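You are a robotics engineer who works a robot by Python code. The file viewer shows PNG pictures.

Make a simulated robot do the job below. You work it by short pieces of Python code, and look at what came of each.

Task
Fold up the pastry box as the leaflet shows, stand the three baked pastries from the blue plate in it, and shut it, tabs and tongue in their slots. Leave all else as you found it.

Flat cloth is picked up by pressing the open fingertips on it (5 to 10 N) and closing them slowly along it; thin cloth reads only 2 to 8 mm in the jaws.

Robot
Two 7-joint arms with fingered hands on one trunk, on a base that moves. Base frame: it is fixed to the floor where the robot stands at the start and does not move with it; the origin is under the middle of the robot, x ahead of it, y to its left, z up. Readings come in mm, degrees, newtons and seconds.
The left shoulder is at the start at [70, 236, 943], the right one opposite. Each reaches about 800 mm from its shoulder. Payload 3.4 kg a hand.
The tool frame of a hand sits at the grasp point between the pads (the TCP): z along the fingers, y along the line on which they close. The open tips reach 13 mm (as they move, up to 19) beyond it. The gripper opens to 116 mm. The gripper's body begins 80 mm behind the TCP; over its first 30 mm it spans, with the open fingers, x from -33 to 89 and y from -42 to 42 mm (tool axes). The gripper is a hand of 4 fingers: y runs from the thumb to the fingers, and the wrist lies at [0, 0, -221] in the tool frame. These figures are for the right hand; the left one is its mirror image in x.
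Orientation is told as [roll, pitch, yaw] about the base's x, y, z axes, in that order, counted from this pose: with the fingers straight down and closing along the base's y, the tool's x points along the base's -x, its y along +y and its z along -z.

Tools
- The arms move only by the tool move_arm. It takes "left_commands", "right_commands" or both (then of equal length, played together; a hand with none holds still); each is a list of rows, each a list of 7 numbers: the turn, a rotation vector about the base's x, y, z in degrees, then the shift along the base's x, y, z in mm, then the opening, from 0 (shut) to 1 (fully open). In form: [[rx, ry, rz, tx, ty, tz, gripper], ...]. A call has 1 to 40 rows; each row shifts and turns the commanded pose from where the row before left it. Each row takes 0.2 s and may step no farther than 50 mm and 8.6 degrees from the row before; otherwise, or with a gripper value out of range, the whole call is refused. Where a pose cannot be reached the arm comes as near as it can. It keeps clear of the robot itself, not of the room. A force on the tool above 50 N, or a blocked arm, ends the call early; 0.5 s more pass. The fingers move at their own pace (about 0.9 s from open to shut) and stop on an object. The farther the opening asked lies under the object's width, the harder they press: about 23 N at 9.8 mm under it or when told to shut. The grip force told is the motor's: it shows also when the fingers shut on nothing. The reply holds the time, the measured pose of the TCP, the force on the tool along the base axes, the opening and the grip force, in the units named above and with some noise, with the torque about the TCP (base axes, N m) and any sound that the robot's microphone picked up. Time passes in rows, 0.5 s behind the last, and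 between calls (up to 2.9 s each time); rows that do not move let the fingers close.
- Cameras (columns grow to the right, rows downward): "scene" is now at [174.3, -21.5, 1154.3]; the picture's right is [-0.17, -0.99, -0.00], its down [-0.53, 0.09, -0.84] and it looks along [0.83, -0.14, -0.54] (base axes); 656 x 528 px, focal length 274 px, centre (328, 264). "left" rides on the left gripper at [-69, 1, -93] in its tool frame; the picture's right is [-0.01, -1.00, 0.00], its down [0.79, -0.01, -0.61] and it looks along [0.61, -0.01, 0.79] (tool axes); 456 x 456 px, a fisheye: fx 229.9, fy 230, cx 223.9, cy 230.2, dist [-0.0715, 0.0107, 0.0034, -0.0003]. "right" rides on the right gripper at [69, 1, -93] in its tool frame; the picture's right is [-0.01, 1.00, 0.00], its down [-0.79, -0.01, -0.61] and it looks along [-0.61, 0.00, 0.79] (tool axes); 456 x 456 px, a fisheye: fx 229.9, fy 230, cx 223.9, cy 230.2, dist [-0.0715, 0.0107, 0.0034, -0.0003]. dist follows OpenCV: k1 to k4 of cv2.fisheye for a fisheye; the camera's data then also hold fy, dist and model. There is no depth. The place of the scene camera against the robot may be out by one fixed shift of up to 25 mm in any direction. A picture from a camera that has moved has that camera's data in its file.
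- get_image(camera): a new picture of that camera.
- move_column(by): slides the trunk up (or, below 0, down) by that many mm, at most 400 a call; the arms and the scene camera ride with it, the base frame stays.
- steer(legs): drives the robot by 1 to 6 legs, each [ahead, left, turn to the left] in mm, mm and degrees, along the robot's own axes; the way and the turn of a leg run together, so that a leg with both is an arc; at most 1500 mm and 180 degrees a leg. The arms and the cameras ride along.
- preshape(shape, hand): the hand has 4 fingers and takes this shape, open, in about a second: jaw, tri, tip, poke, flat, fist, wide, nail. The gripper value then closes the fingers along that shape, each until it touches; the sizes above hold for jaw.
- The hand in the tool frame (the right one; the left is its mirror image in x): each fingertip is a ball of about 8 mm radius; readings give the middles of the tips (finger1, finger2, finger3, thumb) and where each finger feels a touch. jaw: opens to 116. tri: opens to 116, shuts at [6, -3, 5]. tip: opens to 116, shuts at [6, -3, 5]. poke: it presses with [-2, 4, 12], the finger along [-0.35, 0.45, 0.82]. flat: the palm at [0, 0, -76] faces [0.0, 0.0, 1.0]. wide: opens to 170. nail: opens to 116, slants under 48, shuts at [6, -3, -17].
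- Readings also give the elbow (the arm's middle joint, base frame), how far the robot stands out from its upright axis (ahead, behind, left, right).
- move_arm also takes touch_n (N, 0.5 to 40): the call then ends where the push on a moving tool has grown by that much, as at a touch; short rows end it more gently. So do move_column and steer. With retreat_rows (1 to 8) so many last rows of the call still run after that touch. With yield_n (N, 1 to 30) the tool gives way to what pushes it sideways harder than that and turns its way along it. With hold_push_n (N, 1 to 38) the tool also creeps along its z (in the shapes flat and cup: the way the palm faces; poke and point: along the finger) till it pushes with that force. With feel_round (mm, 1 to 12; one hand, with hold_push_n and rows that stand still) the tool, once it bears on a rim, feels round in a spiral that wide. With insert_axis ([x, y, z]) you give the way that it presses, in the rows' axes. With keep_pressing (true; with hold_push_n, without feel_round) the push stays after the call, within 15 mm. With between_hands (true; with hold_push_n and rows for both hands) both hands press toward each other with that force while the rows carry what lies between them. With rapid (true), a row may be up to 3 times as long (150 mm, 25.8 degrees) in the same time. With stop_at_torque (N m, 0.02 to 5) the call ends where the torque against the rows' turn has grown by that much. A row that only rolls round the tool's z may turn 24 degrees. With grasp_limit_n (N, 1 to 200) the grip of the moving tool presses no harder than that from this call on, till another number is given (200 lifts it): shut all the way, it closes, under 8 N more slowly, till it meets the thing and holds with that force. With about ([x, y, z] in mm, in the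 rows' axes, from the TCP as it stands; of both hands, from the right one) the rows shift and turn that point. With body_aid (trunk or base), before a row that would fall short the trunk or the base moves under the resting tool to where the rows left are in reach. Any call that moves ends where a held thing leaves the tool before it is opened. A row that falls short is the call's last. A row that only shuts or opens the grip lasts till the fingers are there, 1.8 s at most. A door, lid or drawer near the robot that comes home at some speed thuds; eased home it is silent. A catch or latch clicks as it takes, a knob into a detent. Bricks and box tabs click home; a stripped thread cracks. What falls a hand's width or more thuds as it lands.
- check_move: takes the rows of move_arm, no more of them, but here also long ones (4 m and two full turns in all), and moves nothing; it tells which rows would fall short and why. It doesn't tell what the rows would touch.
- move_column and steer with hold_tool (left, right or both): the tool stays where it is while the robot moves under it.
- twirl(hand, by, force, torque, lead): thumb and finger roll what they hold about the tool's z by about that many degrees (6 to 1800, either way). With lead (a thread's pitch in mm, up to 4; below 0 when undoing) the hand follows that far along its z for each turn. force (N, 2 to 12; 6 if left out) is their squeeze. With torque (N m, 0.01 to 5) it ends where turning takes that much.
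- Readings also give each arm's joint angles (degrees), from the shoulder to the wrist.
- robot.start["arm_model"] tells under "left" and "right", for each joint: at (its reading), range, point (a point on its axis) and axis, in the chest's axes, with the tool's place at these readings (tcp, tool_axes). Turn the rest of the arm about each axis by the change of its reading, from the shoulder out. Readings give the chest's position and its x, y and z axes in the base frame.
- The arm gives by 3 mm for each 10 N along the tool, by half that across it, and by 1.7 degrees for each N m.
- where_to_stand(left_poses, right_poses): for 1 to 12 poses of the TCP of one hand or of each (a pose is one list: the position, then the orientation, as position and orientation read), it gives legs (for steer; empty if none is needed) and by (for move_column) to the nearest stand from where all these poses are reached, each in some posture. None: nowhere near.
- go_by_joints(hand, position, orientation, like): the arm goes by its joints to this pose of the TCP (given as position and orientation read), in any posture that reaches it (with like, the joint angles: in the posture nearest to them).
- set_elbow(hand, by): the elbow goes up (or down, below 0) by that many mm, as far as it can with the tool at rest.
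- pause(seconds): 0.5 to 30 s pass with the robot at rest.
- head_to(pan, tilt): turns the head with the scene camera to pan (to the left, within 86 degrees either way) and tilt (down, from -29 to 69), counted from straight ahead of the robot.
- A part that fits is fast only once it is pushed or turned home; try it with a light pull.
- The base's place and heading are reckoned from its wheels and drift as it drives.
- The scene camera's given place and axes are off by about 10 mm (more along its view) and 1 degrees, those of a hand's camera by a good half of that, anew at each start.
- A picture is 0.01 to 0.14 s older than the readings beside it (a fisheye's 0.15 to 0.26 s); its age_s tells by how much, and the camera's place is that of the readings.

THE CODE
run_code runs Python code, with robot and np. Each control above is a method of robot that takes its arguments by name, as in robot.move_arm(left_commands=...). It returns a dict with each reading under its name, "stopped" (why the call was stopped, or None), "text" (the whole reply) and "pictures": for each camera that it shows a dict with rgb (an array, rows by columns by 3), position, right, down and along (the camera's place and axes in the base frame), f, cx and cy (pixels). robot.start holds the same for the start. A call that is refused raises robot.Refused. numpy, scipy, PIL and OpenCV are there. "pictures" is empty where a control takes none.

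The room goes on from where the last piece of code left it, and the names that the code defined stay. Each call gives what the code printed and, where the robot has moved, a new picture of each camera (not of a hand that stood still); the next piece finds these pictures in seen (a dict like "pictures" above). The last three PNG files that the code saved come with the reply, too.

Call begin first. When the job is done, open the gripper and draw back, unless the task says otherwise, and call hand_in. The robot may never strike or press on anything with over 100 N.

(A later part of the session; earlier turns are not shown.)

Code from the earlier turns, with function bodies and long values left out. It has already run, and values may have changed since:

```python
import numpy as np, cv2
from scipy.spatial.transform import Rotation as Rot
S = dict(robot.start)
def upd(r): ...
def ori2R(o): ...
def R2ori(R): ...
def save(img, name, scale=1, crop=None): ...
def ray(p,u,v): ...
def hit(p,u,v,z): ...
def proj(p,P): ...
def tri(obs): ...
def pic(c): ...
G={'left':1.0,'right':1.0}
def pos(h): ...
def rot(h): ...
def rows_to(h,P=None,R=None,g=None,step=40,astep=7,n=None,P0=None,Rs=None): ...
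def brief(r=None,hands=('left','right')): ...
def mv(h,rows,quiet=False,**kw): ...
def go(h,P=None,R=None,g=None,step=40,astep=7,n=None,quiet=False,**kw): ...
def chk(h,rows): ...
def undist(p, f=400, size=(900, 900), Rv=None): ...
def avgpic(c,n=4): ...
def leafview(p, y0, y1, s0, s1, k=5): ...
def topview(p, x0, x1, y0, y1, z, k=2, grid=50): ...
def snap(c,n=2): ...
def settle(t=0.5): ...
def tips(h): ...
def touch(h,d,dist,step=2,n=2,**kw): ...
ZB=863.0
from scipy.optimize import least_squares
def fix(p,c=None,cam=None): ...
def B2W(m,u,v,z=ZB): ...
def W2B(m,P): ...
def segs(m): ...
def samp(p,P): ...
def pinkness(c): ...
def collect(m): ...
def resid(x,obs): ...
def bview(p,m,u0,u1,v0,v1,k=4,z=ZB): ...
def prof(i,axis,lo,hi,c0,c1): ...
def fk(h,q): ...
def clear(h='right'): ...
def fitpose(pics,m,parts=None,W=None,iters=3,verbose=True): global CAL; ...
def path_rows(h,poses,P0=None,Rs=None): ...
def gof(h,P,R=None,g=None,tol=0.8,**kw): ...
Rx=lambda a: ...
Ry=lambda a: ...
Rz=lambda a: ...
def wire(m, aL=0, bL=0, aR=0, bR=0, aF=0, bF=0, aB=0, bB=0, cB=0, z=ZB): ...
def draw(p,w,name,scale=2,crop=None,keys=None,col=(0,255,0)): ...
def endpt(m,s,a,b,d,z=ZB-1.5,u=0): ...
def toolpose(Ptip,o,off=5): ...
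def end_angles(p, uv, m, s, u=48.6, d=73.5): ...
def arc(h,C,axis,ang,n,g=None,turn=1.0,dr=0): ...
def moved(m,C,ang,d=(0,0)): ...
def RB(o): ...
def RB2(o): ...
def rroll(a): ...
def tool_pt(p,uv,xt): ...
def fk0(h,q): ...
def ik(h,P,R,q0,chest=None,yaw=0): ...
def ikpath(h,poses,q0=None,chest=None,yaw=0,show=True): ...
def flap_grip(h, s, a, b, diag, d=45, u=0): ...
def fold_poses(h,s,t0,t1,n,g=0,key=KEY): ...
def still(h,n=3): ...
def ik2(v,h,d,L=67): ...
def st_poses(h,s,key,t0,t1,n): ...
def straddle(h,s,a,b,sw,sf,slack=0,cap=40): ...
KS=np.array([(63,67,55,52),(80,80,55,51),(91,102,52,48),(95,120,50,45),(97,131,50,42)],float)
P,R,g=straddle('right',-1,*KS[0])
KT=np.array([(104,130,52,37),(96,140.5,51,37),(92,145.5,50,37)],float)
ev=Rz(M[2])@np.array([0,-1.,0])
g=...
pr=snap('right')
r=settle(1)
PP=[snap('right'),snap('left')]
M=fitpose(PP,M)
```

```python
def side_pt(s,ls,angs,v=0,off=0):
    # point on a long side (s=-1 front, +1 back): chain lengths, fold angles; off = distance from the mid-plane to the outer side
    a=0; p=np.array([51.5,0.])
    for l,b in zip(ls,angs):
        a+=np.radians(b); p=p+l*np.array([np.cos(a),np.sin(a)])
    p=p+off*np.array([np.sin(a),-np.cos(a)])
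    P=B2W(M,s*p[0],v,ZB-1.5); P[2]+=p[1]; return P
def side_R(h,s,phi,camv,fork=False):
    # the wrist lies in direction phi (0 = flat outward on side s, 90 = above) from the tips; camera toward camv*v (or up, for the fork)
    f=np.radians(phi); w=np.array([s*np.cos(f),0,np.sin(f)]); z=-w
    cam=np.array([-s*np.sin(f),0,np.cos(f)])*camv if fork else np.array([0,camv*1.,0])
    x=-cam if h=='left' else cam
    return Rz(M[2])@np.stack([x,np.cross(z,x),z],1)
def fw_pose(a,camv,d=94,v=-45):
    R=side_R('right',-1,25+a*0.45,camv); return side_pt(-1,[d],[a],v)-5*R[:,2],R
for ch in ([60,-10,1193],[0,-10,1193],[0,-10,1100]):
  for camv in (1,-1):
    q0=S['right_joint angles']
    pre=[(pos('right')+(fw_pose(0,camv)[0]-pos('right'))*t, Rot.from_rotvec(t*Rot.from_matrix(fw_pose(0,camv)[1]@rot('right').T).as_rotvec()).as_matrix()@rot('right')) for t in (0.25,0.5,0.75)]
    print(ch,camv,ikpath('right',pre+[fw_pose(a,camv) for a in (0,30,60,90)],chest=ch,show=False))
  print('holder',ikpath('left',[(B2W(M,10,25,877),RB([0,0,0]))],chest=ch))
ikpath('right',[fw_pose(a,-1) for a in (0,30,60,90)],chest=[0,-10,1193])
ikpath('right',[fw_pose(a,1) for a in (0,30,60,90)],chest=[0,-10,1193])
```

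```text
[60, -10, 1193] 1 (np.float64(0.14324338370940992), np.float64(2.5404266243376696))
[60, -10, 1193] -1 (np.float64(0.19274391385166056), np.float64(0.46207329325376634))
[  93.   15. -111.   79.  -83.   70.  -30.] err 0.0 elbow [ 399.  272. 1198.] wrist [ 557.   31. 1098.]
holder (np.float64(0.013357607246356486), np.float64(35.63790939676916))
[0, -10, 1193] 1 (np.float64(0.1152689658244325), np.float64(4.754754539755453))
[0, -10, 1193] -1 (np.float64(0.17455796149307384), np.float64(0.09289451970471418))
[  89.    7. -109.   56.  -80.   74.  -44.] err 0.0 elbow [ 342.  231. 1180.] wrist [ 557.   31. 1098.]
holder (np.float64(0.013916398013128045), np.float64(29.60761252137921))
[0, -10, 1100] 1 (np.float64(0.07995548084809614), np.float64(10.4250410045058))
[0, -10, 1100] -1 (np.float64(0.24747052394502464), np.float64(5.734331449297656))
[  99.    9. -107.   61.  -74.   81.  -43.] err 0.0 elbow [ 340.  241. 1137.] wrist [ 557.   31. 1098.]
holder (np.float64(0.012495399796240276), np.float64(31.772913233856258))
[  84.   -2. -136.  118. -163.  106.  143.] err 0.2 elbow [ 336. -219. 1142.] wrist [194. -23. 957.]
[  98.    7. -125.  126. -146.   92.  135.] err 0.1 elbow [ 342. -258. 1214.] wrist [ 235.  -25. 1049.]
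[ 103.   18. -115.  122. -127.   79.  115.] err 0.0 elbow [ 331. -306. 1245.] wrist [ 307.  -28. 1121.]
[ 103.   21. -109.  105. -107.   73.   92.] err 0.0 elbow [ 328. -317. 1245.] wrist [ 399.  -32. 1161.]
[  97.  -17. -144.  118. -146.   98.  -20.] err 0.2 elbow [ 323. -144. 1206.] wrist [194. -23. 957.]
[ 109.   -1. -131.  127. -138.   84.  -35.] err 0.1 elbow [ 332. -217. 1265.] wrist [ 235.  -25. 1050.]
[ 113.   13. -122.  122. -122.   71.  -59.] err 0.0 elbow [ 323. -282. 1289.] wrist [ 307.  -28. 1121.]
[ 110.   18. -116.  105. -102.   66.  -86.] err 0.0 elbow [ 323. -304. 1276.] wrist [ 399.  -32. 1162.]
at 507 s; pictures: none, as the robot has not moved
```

```python
go('right',[460,-130,1010],RB2([10,-10,0]),g=0.4,step=25,quiet=True)
r=upd(robot.steer(legs=[[-50,0,0]],hold_tool='both')); print(S['robot x, y, heading'])
r=upd(robot.move_column(by=-40,hold_tool='both')); print(S['chest position'])
r=upd(robot.head_to(pan=0,tilt=50))
go('left',B2W(M,10,25,985),RB([0,-5,0]),g=0.5,step=20); settle()
PP=[snap('right'),snap('left')]
for p in PP: fitpose([p],M)
M=fitpose(PP,M)
def fw_pose(a,d=93,v=-60):
    R=side_R('right',-1,35+a*0.3,1); return side_pt(-1,[d],[a],v)-5*R[:,2],R
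P2,R2=fw_pose(0); P1=P2+Rz(M[2])@np.array([-45,0,0])
poses=[(P1+[10,-20,90],side_R('right',-1,60,1),0.3),(P1+[0,0,25],R2,0.3),(P1,R2,0.3),(P2,R2,0.3)]+[(*fw_pose(a),0.15) for a in range(10,91,10)]
rows=path_rows('right',poses); print(len(rows)); r=chk('right',rows)
```

```text
[8.2, -9.0, -0.2]
[10.3, -12.9, 1155.0]
L p [558.6  31.8 986.1] o [ 0.2 -4.8 -2.7] F [ 0.6 -0.8 -1.1] w 57.0 gf 0.0
pose [542.6   7.8  -2.5] n 25 med 0.35
pose [545.6   8.   -2.4] n 26 med 0.14
pose [543.    8.1  -2.4] n 53 med 0.34
28
right hand would fall short: row 16, 17 (row 16: the arm would meet the robot's body; short by 12.0 mm and 5.0 degrees; another posture of the arm reaches the last pose; with body_aid the robot looks for a place from which the rows are in reach)
right fingertips at the last pose, as now bent (base frame): [[517.0, -31.0, 968.0], [515.0, -69.0, 968.0], [461.0, -67.0, 939.0], [462.0, -29.0, 939.0]]
at 515 s; pictures: scene, right, left
```

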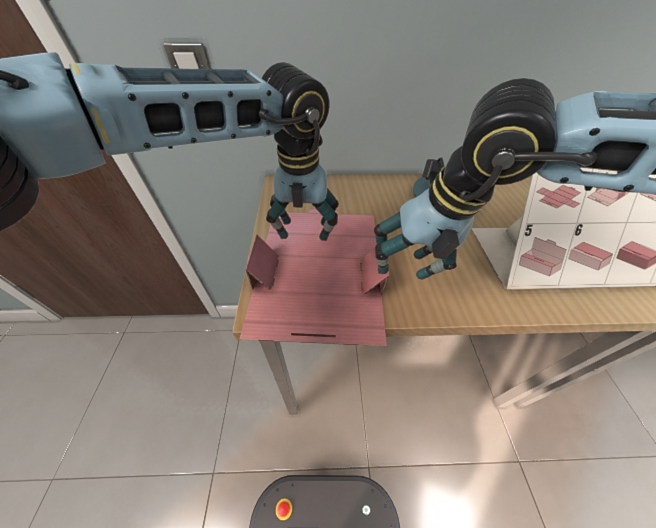

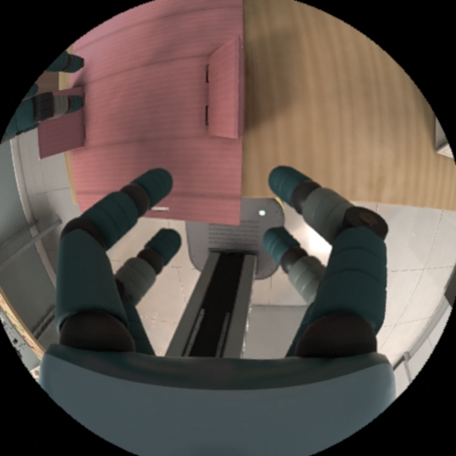

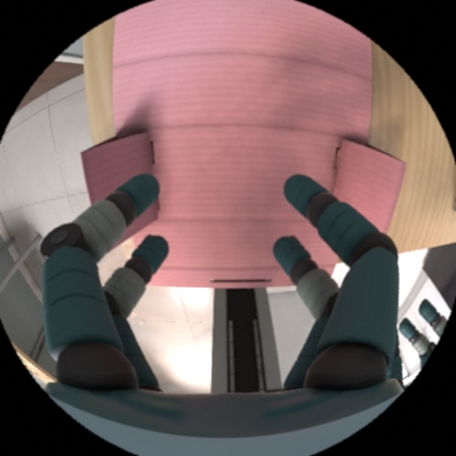

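```python
def ball_pose(h,Pb,R,g,outward):
    # TCP so that the tip pair on the side nearest to 'outward' has its middle at Pb
    sgn=np.sign(R[:,1]@outward)
    return Pb-5*R[:,2]-sgn*(g*58+8)*R[:,1],R,g
def fw_pose(a,g=0.13,d=95,v=-65,off=9.5):
    R=side_R('right',-1,35+a*0.3,1); Pb=side_pt(-1,[d],[a],v,off); return ball_pose('right',Pb,R,g,Pb-side_pt(-1,[d],[a],v,0))
P2,R2,_=fw_pose(0,0.3,off=20); P1,_,_=fw_pose(0,0.3,d=120,off=20)
poses=[(P1+[25,-20,90],side_R('right',-1,60,1),0.3),(P1+[0,0,35],R2,0.3),(P1,R2,0.3),(P2,R2,0.3)]
rows=path_rows('right',poses+[fw_pose(a) for a in range(10,91,10)]); print(len(rows)); r=chk('right',rows)
if 'short' not in r['text']:
    go('left',B2W(M,10,25,915),RB([0,0,0]),g=0.5,step=15,quiet=True); gof('left',B2W(M,10,25,886),RB([0,0,0]),step=10)
    r=touch('left',[0,0,-1],20,step=1.0,n=2.5)
    r=mv('left',[[0,0,0,0,0,0,G['left']]]*7,hold_push_n=18,keep_pressing=True)
    mv('right',path_rows('right',poses[:2]),quiet=True); gof('right',P1,R2,step=10); gof('right',P2,R2,step=6); print(tips('right'))
    draw(snap('right'),wire(M,88,150,88,150),'a.png',2,keys=['F','floor'])
```

```text
27
every row is in reach
right fingertips at the last pose, as now bent (base frame): [[522.0, -37.0, 978.0], [520.0, -75.0, 978.0], [466.0, -73.0, 949.0], [467.0, -35.0, 949.0]]
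L p [553.8  34.1 886.2] o [ 0.1  0.3 -2.3] F [ 0.7  0.  -0.4] w 56.9 gf 0.1
L p [555.2  35.3 876.6] o [ 0.1  0.3 -2.3] F [ 0.  -0.1 -0.5] w 57.8 gf 0.1
  STOPPED: stopped in row 14 (left hand): the force on the tool changed by as much as was asked; the commanded pose now lies on the row's line, as far along as the tool got
  | stopped in row 14 (left hand): the force on the tool changed by as much as was asked; the commanded pose now lies on the row's line, as far along as the tool got
L p [554.8  34.8 876.5] o [ 0.  -0.2 -2.3] F [ 2.3  1.2 18.8] w 58.1 gf 0.1
  | left_mean force: [1.35, 0.83, 16.29]
  | left_still pressing with: 18
  | left_touch: [[-17.4, 41.2, 13.1], [20.1, 39.8, 14.2], [20.1, -39.0, 12.8], [-17.1, -40.9, 13.4]]
  | right_mean force: [-0.04, -0.21, -0.05]
R p [381.1 -50.7 865.6] o [ 55.4   0.  -92.3] F [ 0.6  0.1 -0.4] w 35.7 gf 0.0
  | left_still pressing with: 18
  | left_touch: [[-18.8, 40.5, 13.2], [17.8, 41.2, 13.0], [18.5, -41.5, 13.0], [-17.6, -41.9, 12.8]]
R p [404.7 -51.7 864.8] o [ 54.8   0.  -92.8] F [-0.3  0.1  0.7] w 35.7 gf 0.0
  | left_still pressing with: 18
  | left_touch: [[-18.6, 39.9, 12.7], [18.9, 40.8, 13.0], [20.1, -40.9, 13.3], [-18.2, -41.4, 14.0]]
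[[424.9 -34.4 882.9]
 [422.8 -72.1 883. ]
 [392.5 -70.5 841.2]
 [395.2 -31.9 841.3]]
at 535 s; pictures: scene, right, left, a.png
```

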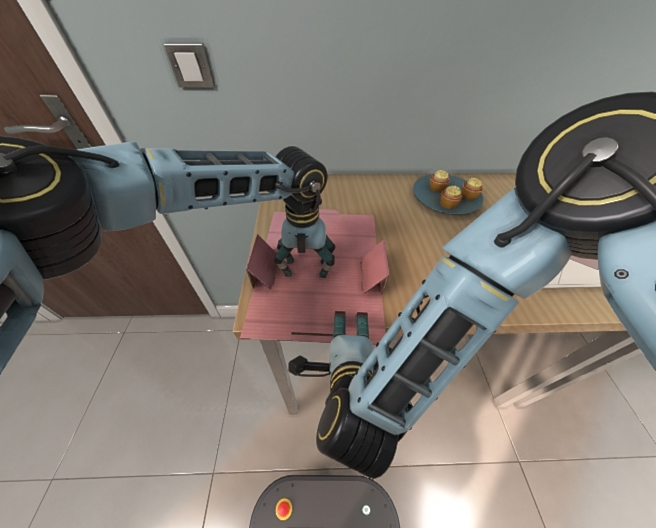

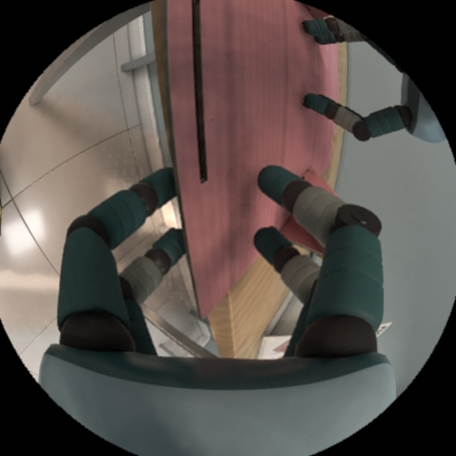

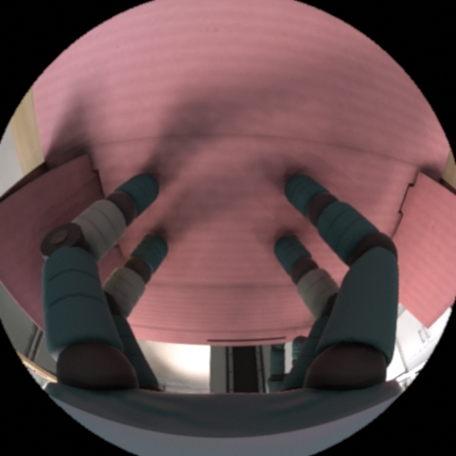

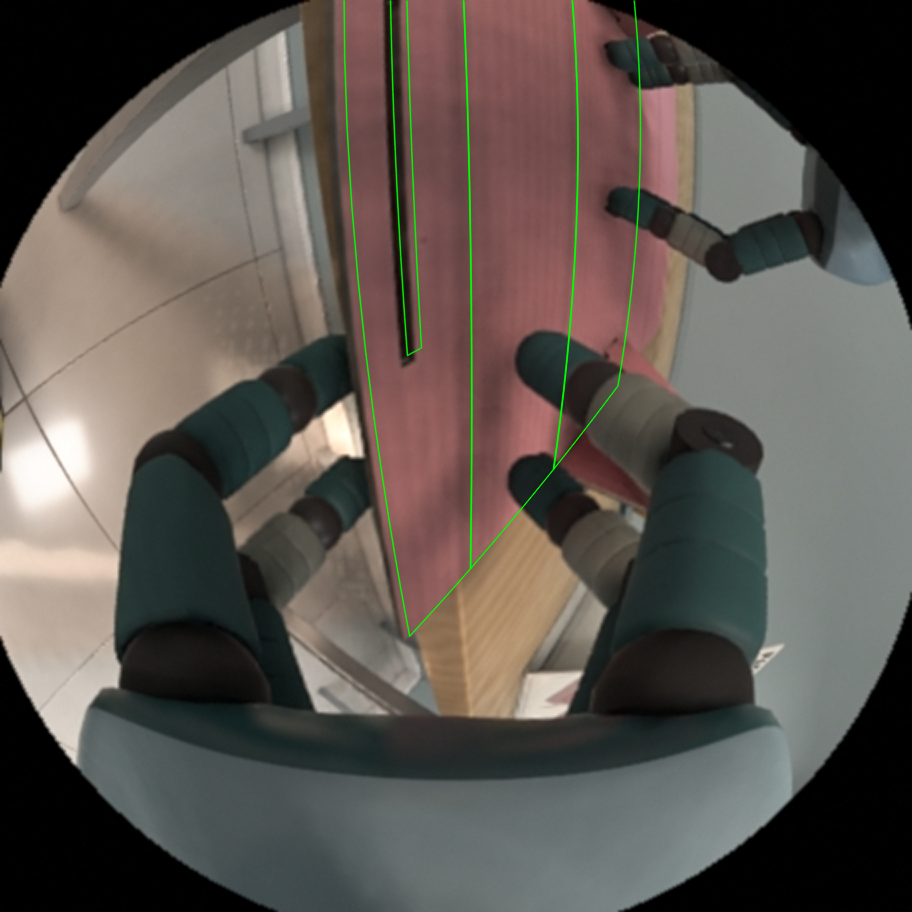

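```python
def nforce(r,h,s,ang):
    F=Rz(-M[2])@np.array(r[h+'_mean force']); a=np.radians(ang); return round(s*F[0]*np.sin(a)-F[2]*np.cos(a),2), round(s*F[0]*np.cos(a)+F[2]*np.sin(a),2)
P,R,g=fw_pose(0); go('right',P,R,g=g,n=3,quiet=True)
a0=0
for a1 in (10,25,45,65,80,87):
    r=mv('right',path_rows('right',[fw_pose(a) for a in np.linspace(a0,a1,5)[1:]])+still('right',4),quiet=True); print(a1,pos('right'),nforce(r,'right',-1,a1),r['stopped'],'out of reach' in r['text']); a0=a1
draw(snap('right'),wire(M,88,150,88,150,87),'a.png',2,keys=['F','floor']); draw(snap('left'),wire(M,88,150,88,150,87),'b.png',2,keys=['F','floor'])
```

```text
10 [399.4 -50.2 884. ] (np.float64(1.47), np.float64(-0.3)) None False
25 [404.1 -51.3 907.2] (np.float64(2.68), np.float64(-0.83)) None False
45 [424.1 -52.1 936.8] (np.float64(2.14), np.float64(-1.13)) None False
65 [448.8 -52.1 958.2] (np.float64(1.93), np.float64(-1.4)) None False
80 [474.2 -54.6 963. ] (np.float64(2.17), np.float64(0.79)) None False
87 [485.8 -53.6 969.9] (np.float64(1.73), np.float64(-1.1)) None False
at 548 s; pictures: scene, right, left, a.png, b.png
```

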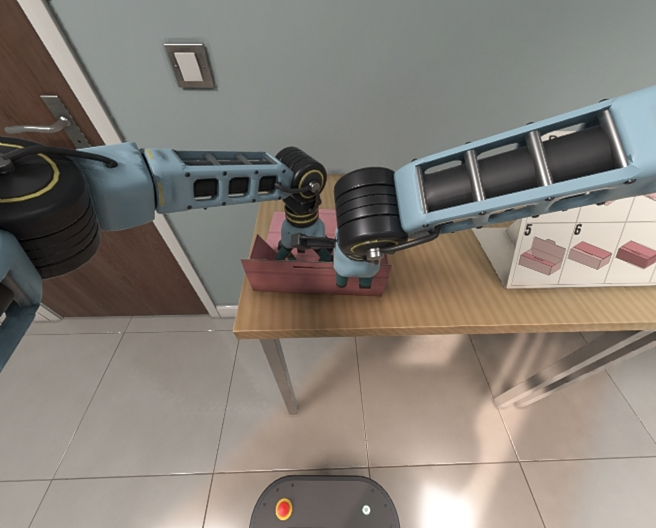

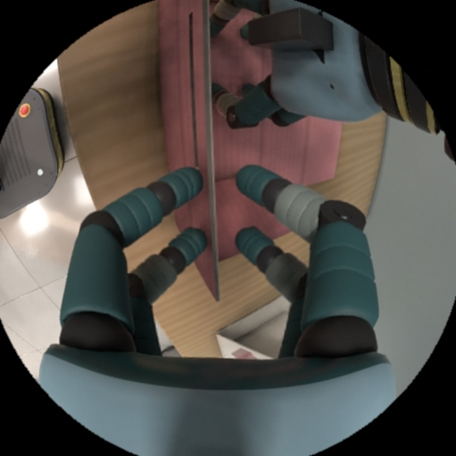

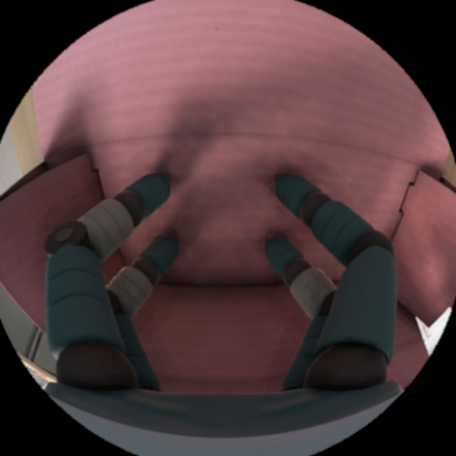

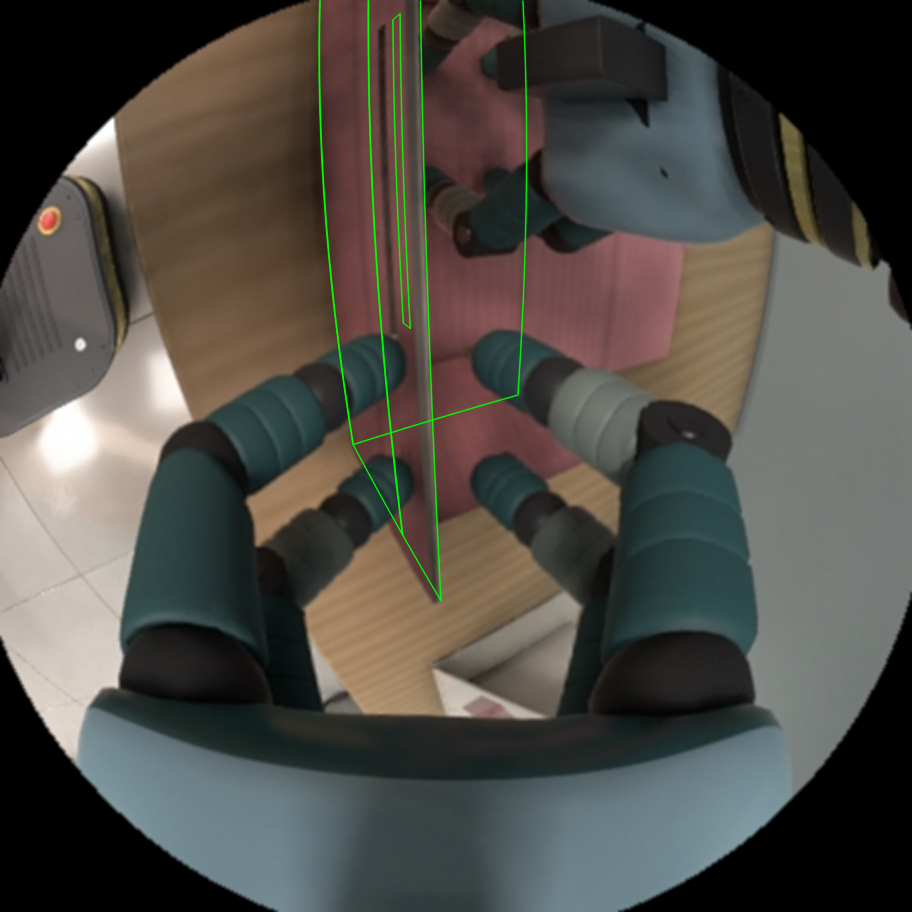

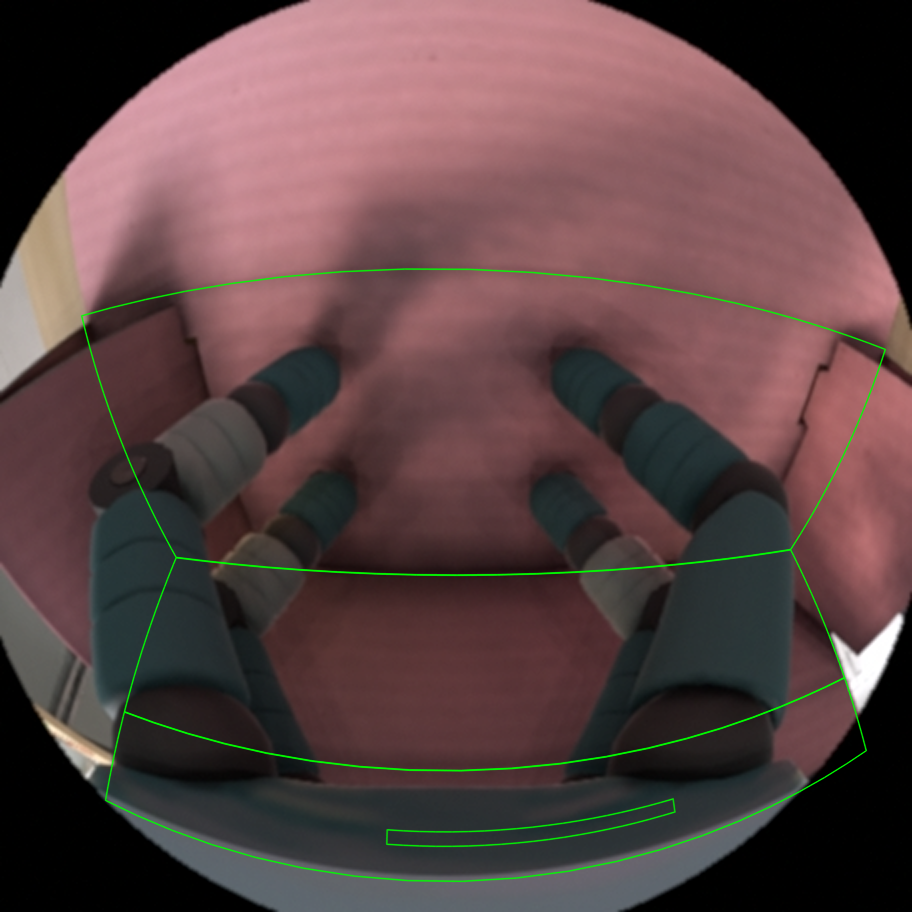

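```python
for a1 in (89,91,93,95,97):
    r=mv('right',path_rows('right',[fw_pose(a) for a in np.linspace(a0,a1,3)[1:]])+still('right',5),quiet=True); f=nforce(r,'right',-1,a1); print(a1,pos('right'),f,r['stopped'],'out of reach' in r['text']); a0=a1
    if f[0]>3.5: break
draw(snap('right'),wire(M,88,150,88,150,a1),'a.png',2,keys=['F','floor']); draw(snap('left'),None,'b.png',2,keys=['F','floor'])
```

```text
89 [488.8 -56.2 967. ] (np.float64(1.19), np.float64(0.86)) None False
91 [492.6 -55.5 968. ] (np.float64(1.39), np.float64(-0.28)) None False
93 [494.7 -53.1 969.3] (np.float64(1.49), np.float64(-0.29)) None False
95 [498.5 -55.  967.9] (np.float64(4.35), np.float64(1.2)) None False
at 554 s; pictures: scene, right, a.png, b.png
```

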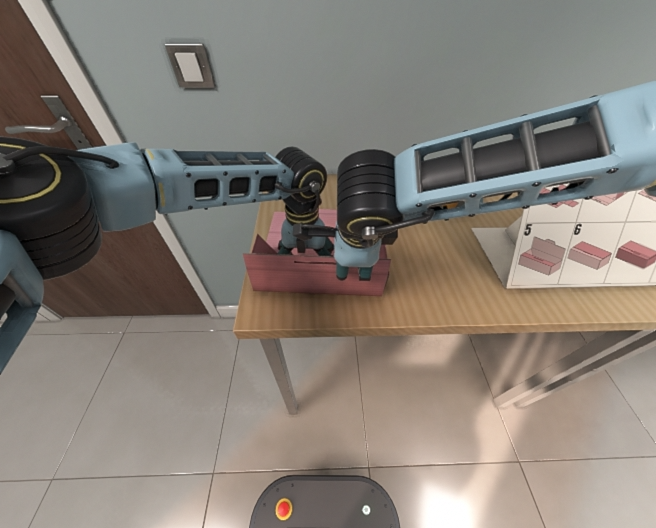

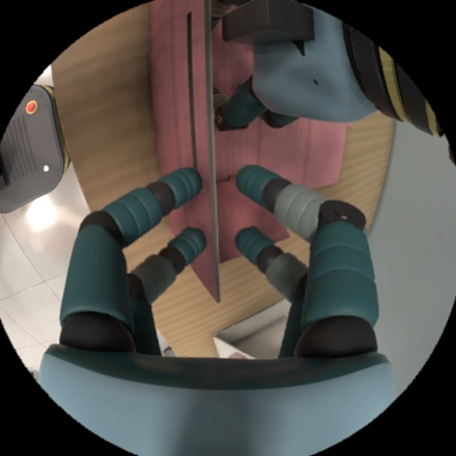

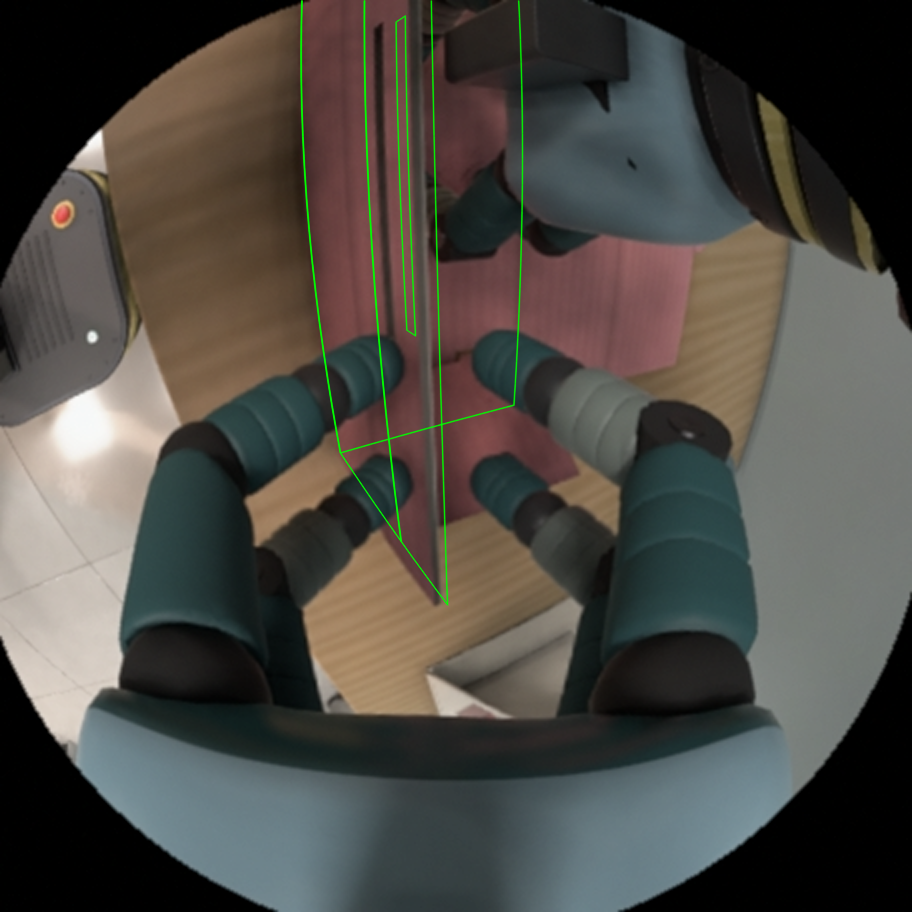

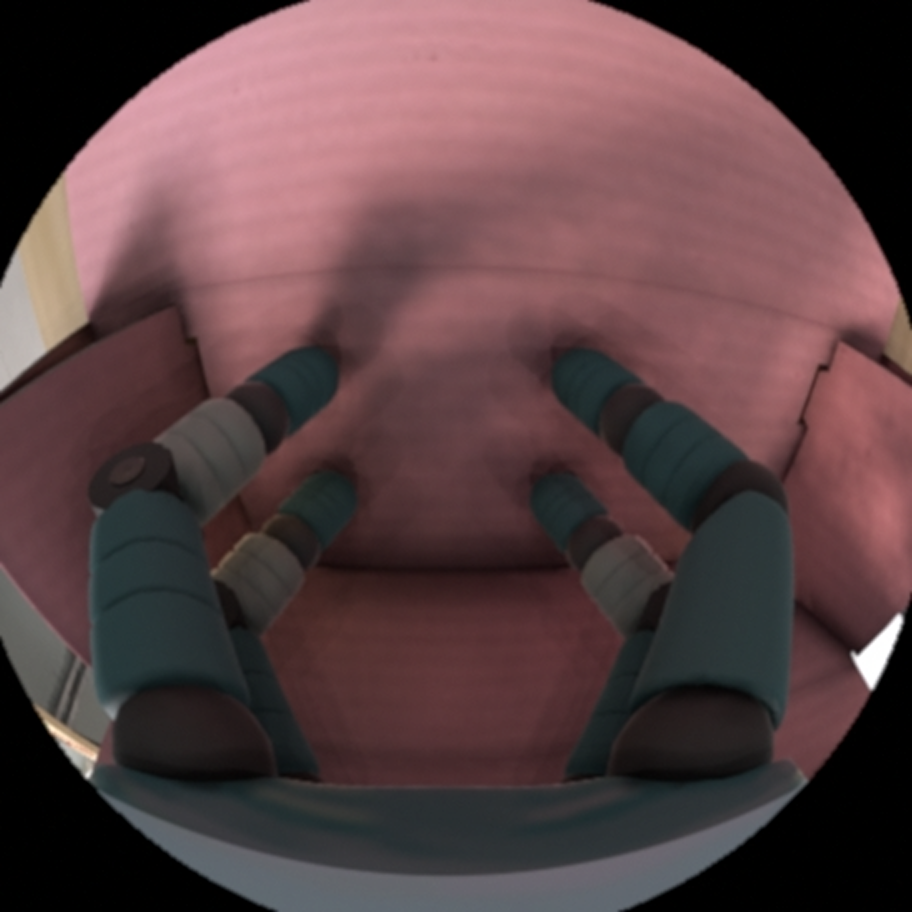

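```python
settle(4)
mv('right',path_rows('right',[fw_pose(a,g=0.13+0.3*t,d=95+5*t) for a,t in zip(np.linspace(93,48,12),np.linspace(0,1,12))]),quiet=True)
settle(1); pr=snap('right')
def side_meas(p,uv,s,vplane):
    p=fix(p); dd=ray(p,*uv); n=Rz(M[2])@np.array([0,1.,0]); P0_=B2W(M,0,vplane)
    P=p['position']+dd*((P0_-p['position'])@n)/(dd@n); u,_=W2B(M,P); return np.array([s*u-51.5,P[2]-(ZB-1.5)])
draw(pr,wire(M,88,150,88,150,60),'a.png',2,keys=['F','floor'])
```

```text
at 562 s; pictures: scene, right, a.png
```

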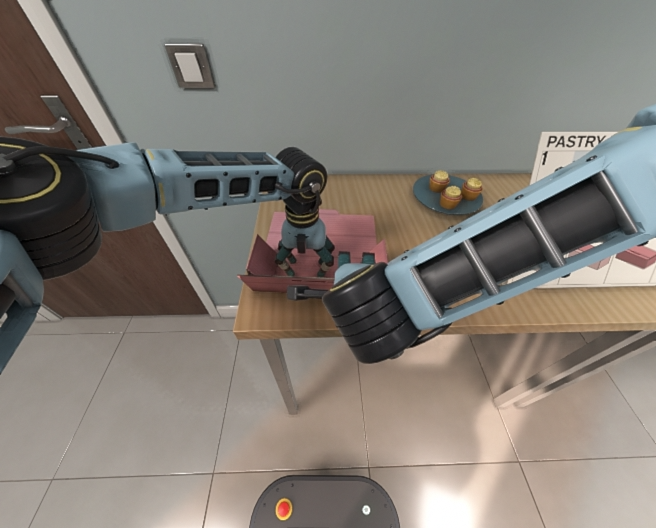

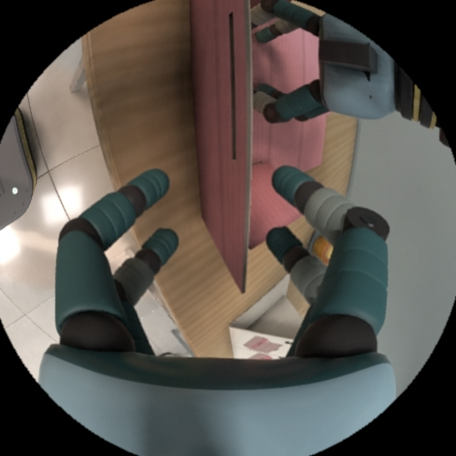

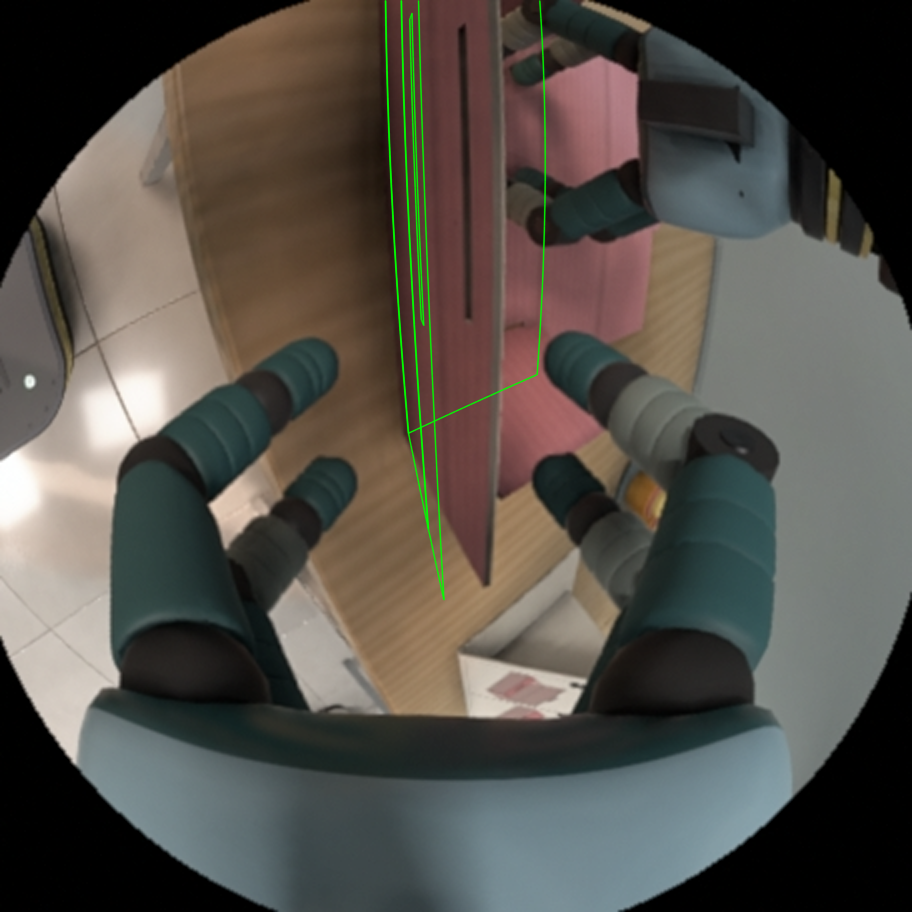

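```python
c=side_meas(pr,(244,292),-1,-134); print(c,np.degrees(np.arctan2(c[1],c[0])),np.hypot(*c))
aF=72
mv('left',[[0,0,0,0,0,5,0.5]]+[[0,0,0,3,2,25,0.5]]*6,quiet=True)
go('left',[520,200,1040],[-10,0,0],g=0.5,step=25,quiet=True)
R=side_R('right',-1,aF,1); P=side_pt(-1,[88],[aF],-66)-3*R[:,2]
gof('right',P,R,g=0.35,step=6)
mv('right',[[0,0,0,0,0,0,g] for g in (0.25,0.12,0.06)],quiet=True)
r=mv('right',[[0,0,0,0,0,0,0]]*3,grasp_limit_n=12)
def carry_poses(h,m0,m1,n):
    p0=pos(h); r0=rot(h); out=[]
    for t in np.linspace(0,1,n+1)[1:]:
        c=m0[:3]+(np.array(m1)-m0[:3])*t; Q=Rz(c[2]-m0[2])
        out.append((Q@(p0-np.r_[m0[:2],0])+np.r_[c[:2],0],Q@r0,G[h]))
    return out
tgt=[570,-15,91]
rows=path_rows('right',carry_poses('right',M,tgt,38)); r=chk('right',rows)
```

```text
[37.1 99.5] 69.56717473398825 106.15484084593561
R p [458.8 -54.5 949. ] o [ 18.    0.  -92.2] F [-1.1  0.6  1. ] w 38.8 gf 0.0
R p [458.9 -54.5 948.8] o [ 18.    0.  -92.3] F [-0.2  0.3  0.6] w 8.4 gf 11.9
  | left_mean force: [0.04, -0.01, -0.3]
  | right_mean force: [-0.1, 0.06, -0.12]
  | right_touch: [[19.3, 0.3, 2.1], [-18.7, 1.0, 2.2], [-19.6, -1.9, 1.8], [17.6, -1.8, 1.9]]
right hand would fall short: row 22, 23, 24, 25, 26, 27, 28, 29, 30, 31, 32, 33, 34, 35, 36, 37, 38 (row 22: joint 7 at its end (1 is at the shoulder); short by 5.0 mm and 2.0 degrees; another posture of the arm reaches the last pose; with body_aid the robot looks for a place from which the rows are in reach)
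right fingertips at the last pose, as now bent (base frame): [[619.0, -88.0, 949.0], [657.0, -88.0, 949.0], [657.0, -101.0, 945.0], [620.0, -102.0, 944.0]]
at 574 s; pictures: scene, right, left
```

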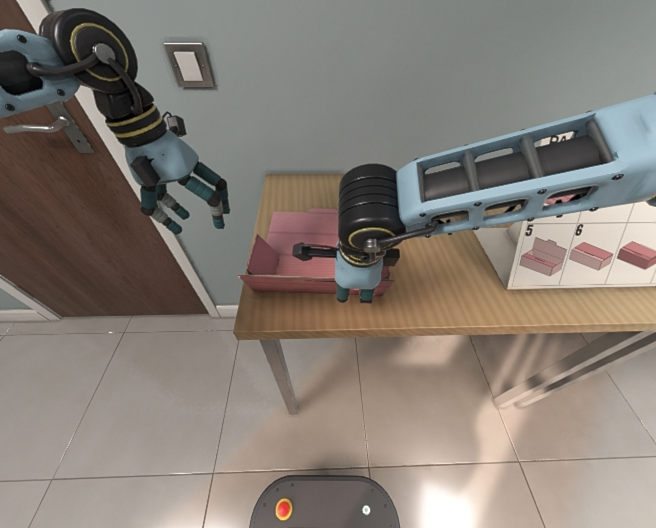

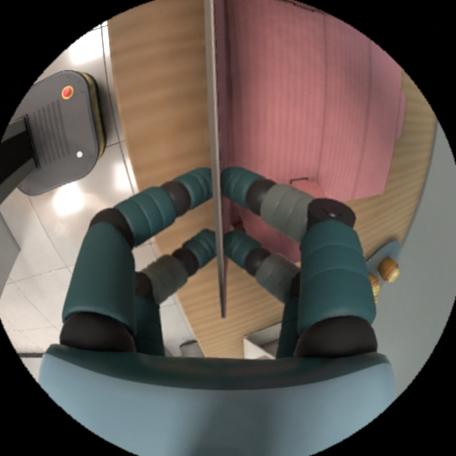

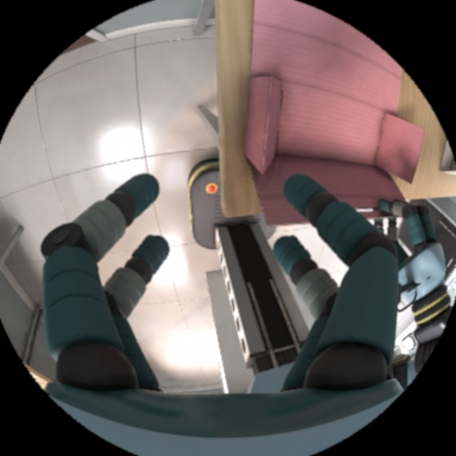

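```python
mv('right',[[0,0,0,0,0,0,g] for g in (0.15,0.3,0.35)],quiet=True)
go('right',pos('right')-rot('right')[:,2]*55,step=15,quiet=True)
print(S['right_joint angles'])
ax=rot('right')[:,2]
mv('right',[[*(ax*20),0,0,0,0.35]]*9,quiet=True); print(S['right_joint angles'],S['right_orientation'])
aF=70
R=side_R('right',-1,aF,-1); P=side_pt(-1,[88],[aF],66)-3*R[:,2]
go('right',P-R[:,2]*55,R,step=20); settle()
gof('right',P,R,step=10)
mv('right',[[0,0,0,0,0,0,g] for g in (0.25,0.12,0.06)],quiet=True)
r=mv('right',[[0,0,0,0,0,0,0]]*3,grasp_limit_n=12)
rows=path_rows('right',carry_poses('right',M,tgt,38)); r=chk('right',rows)
```

```text
[124.9, 23.5, -112.6, 114.9, -82.1, 70.2, -90.7]
[134.9, 18.9, -121.8, 114.8, -74.0, 61.1, 86.7] [-18.1, 0.0, 87.4]
R p [443.2  78.1 999.2] o [-19.8  -0.1  87.7] F [ 0.2 -0.1 -0.6] w 40.7 gf 0.1
R p [463.   78.3 947.2] o [-20.2   0.   87.5] F [ 0.2 -0.2 -0.2] w 40.7 gf 0.1
R p [463.   78.3 947. ] o [-20.2  -0.1  87.8] F [ 0.3 -0.4  0.2] w 0.0 gf 12.3
  | left_mean force: [-0.16, -0.09, 0.06]
  | right_mean force: [-0.22, 0.15, 0.07]
  | right_touch: [[18.8, 1.8, 4.1], [-19.2, 1.0, 3.7], [-18.8, -2.1, 3.9], [17.5, -1.1, 4.5]]
every row is in reach
right fingertips at the last pose, as now bent (base frame): [[523.0, -105.0, 940.0], [485.0, -106.0, 940.0], [485.0, -94.0, 945.0], [522.0, -92.0, 945.0]]
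at 589 s; pictures: scene, right
```

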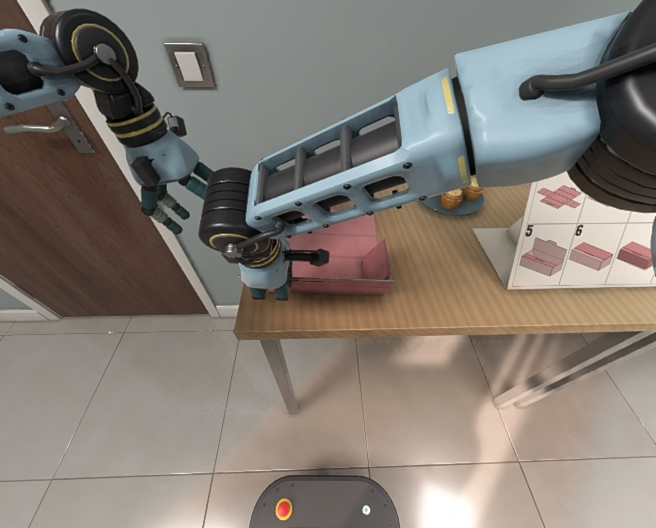

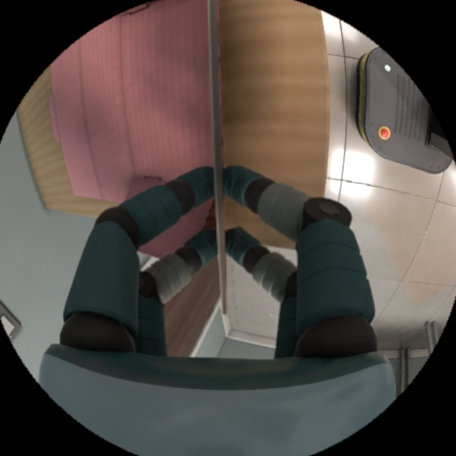

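```python
go('left',[480,280,1040],[-15,0,0],g=0.5,step=25,quiet=True)
r=mv('right',rows); clear()
mv('right',[[0,0,0,0,0,0,g] for g in (0.15,0.3,0.4)],quiet=True)
go('right',pos('right')-rot('right')[:,2]*60,step=15,quiet=True)
r=upd(robot.steer(legs=[[70,0,0]],hold_tool='both')); print(S['robot x, y, heading'])
r=upd(robot.head_to(pan=0,tilt=50))
M[:3]=tgt
go('left',[560,170,980],[-10,-10,0],g=0.8,step=25,quiet=True); settle()
PP=[snap('right'),snap('left'),snap('scene')]
def flatparts(o,m,p):
    u,v=W2B(m,hit(p,*o[2],ZB)); return u>55
M=fitpose(PP[1:],M,flatparts)
for p in PP[1:]: fitpose([p],M,flatparts)
draw(PP[1],wire(M,88,150,88,150,70),'a.png',2); draw(PP[2],wire(M,88,150,88,150,70),'b.png',4,crop=(170,170,520,400))
```

```text
R p [ 506.2 -101.3  947.2] o [ -19.9   -0.3 -178.9] F [ 0.  -0.4  0.2] w 0.1 gf 11.4
  | right_touch: [[19.1, 1.5, 5.3], [-18.9, 1.1, 4.2], [-19.3, -0.5, 4.6], [18.1, -1.5, 4.8]]
right axis dist to leaflet (upper, fore, hand) [352. 248. 253.] elbow [300.7, -395.2, 1214.4] q [107.9, 37.4, -112.9, 94.6, -62.5, 62.5, -43.5]
[82.7, -14.4, -0.0]
numpy/_core/fromnumeric.py:3860: RuntimeWarning: Mean of empty slice.
  return _methods._mean(a, axis=axis, dtype=dtype,
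numpy/_core/_methods.py:144: RuntimeWarning: invalid value encountered in scalar divide
  ret = ret.dtype.type(ret / rcount)
pose [569.1 327.5  91.1] n 0 med nan
pose [569.1 327.5  91.1] n 0 med nan
pose [569.1 327.5  91.1] n 0 med nan
at 608 s; pictures: scene, right, left, a.png, b.png
```

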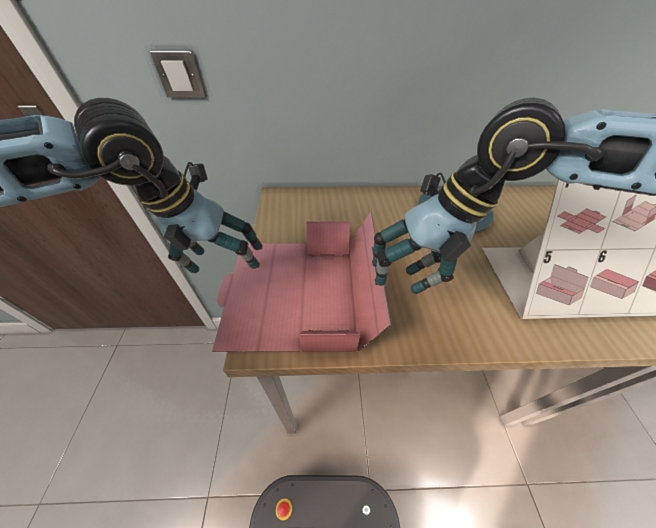

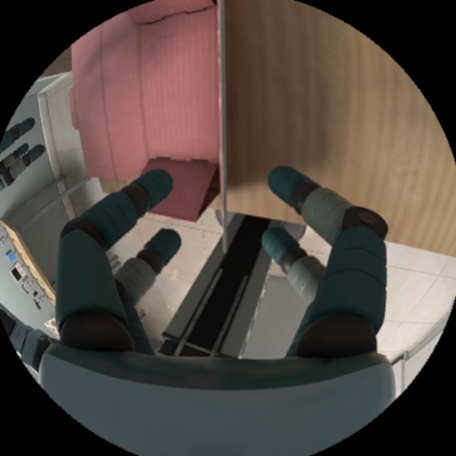

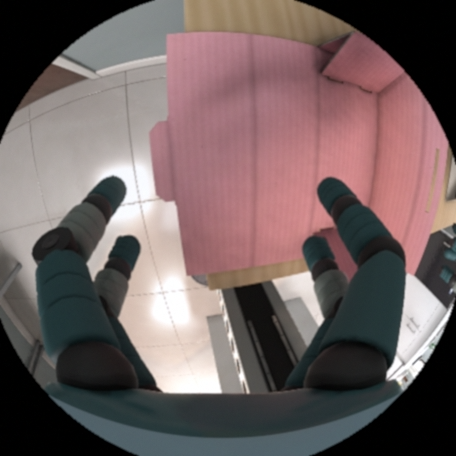

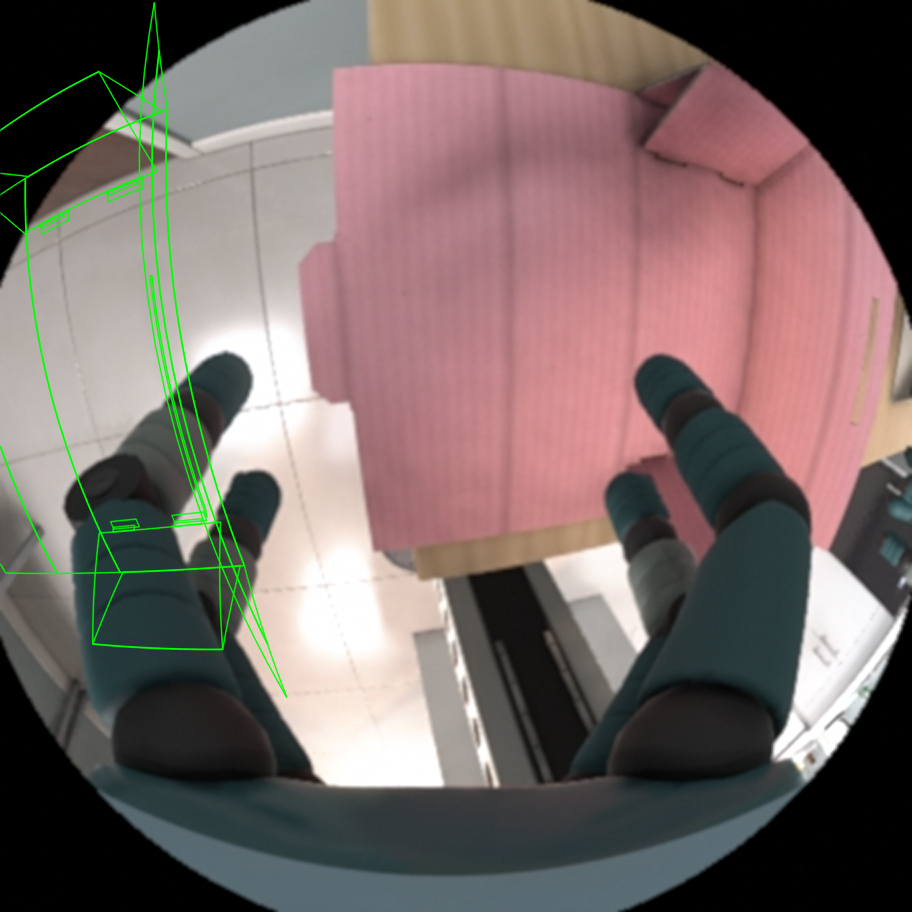

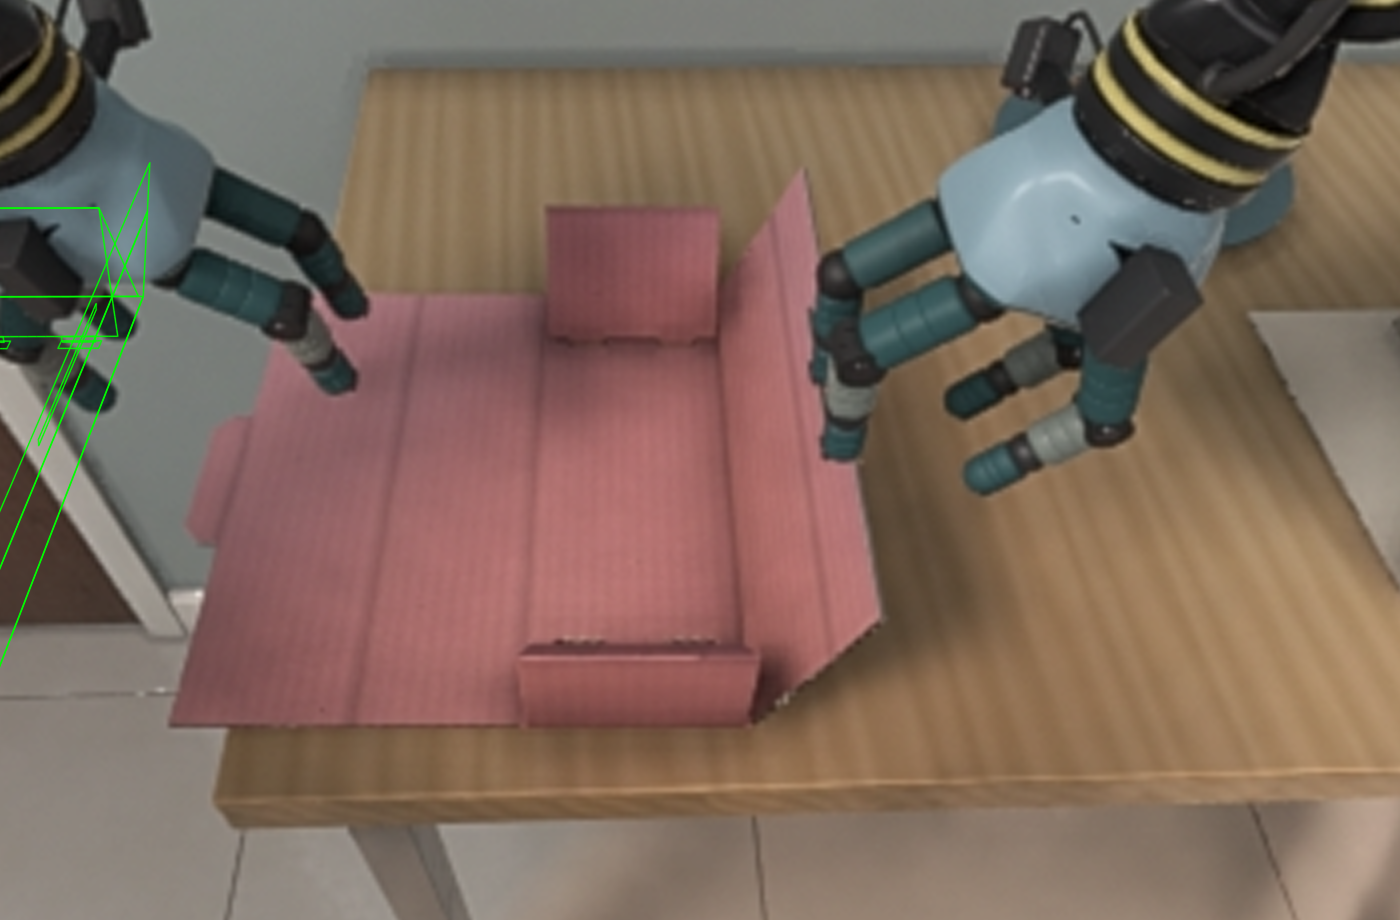

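```python
def fitpts(obs,m):
    # obs: (pic, pixel, (u,v,h above the floor's top))
    def f(x):
        mm=np.r_[x,m[3:]]; R=[]
        for p,uv,q in obs:
            P=B2W(mm,q[0],q[1],ZB+q[2]); R+=list(proj(fix(p),P)-np.array(uv))
        return np.array(R)
    s=least_squares(f,m[:3]); print('pose',s.x,'res',s.fun); return np.r_[s.x,m[3:]]
M[:3]=tgt
h2=lambda x,y:(x/2-0.25,y/2-0.25)
pl=PP[1]
M=fitpts([(pl,h2(334,69),(205.5,-134,0)),(pl,h2(375,550),(205.5,134,0)),(pl,h2(337,240),(205.5,-40,0)),(pl,h2(351,402),(205.5,40,0))],M)
print('table edge',hit(fix(pl),*h2(370,64),860),hit(fix(pl),*h2(416,549),860))
draw(PP[1],wire(M,88,150,88,150,68),'a.png',2); draw(PP[2],wire(M,88,150,88,150,68),'b.png',4,crop=(170,170,520,400))
```

```text
pose [575.1 -13.9  90.7] res [-0.4 -0.3 -0.5  0.5  0.3  0.3  0.6 -0.4]
table edge [708.7 175.8 860. ] [434.1 164.5 860. ]
at 608 s; pictures: a.png, b.png
```

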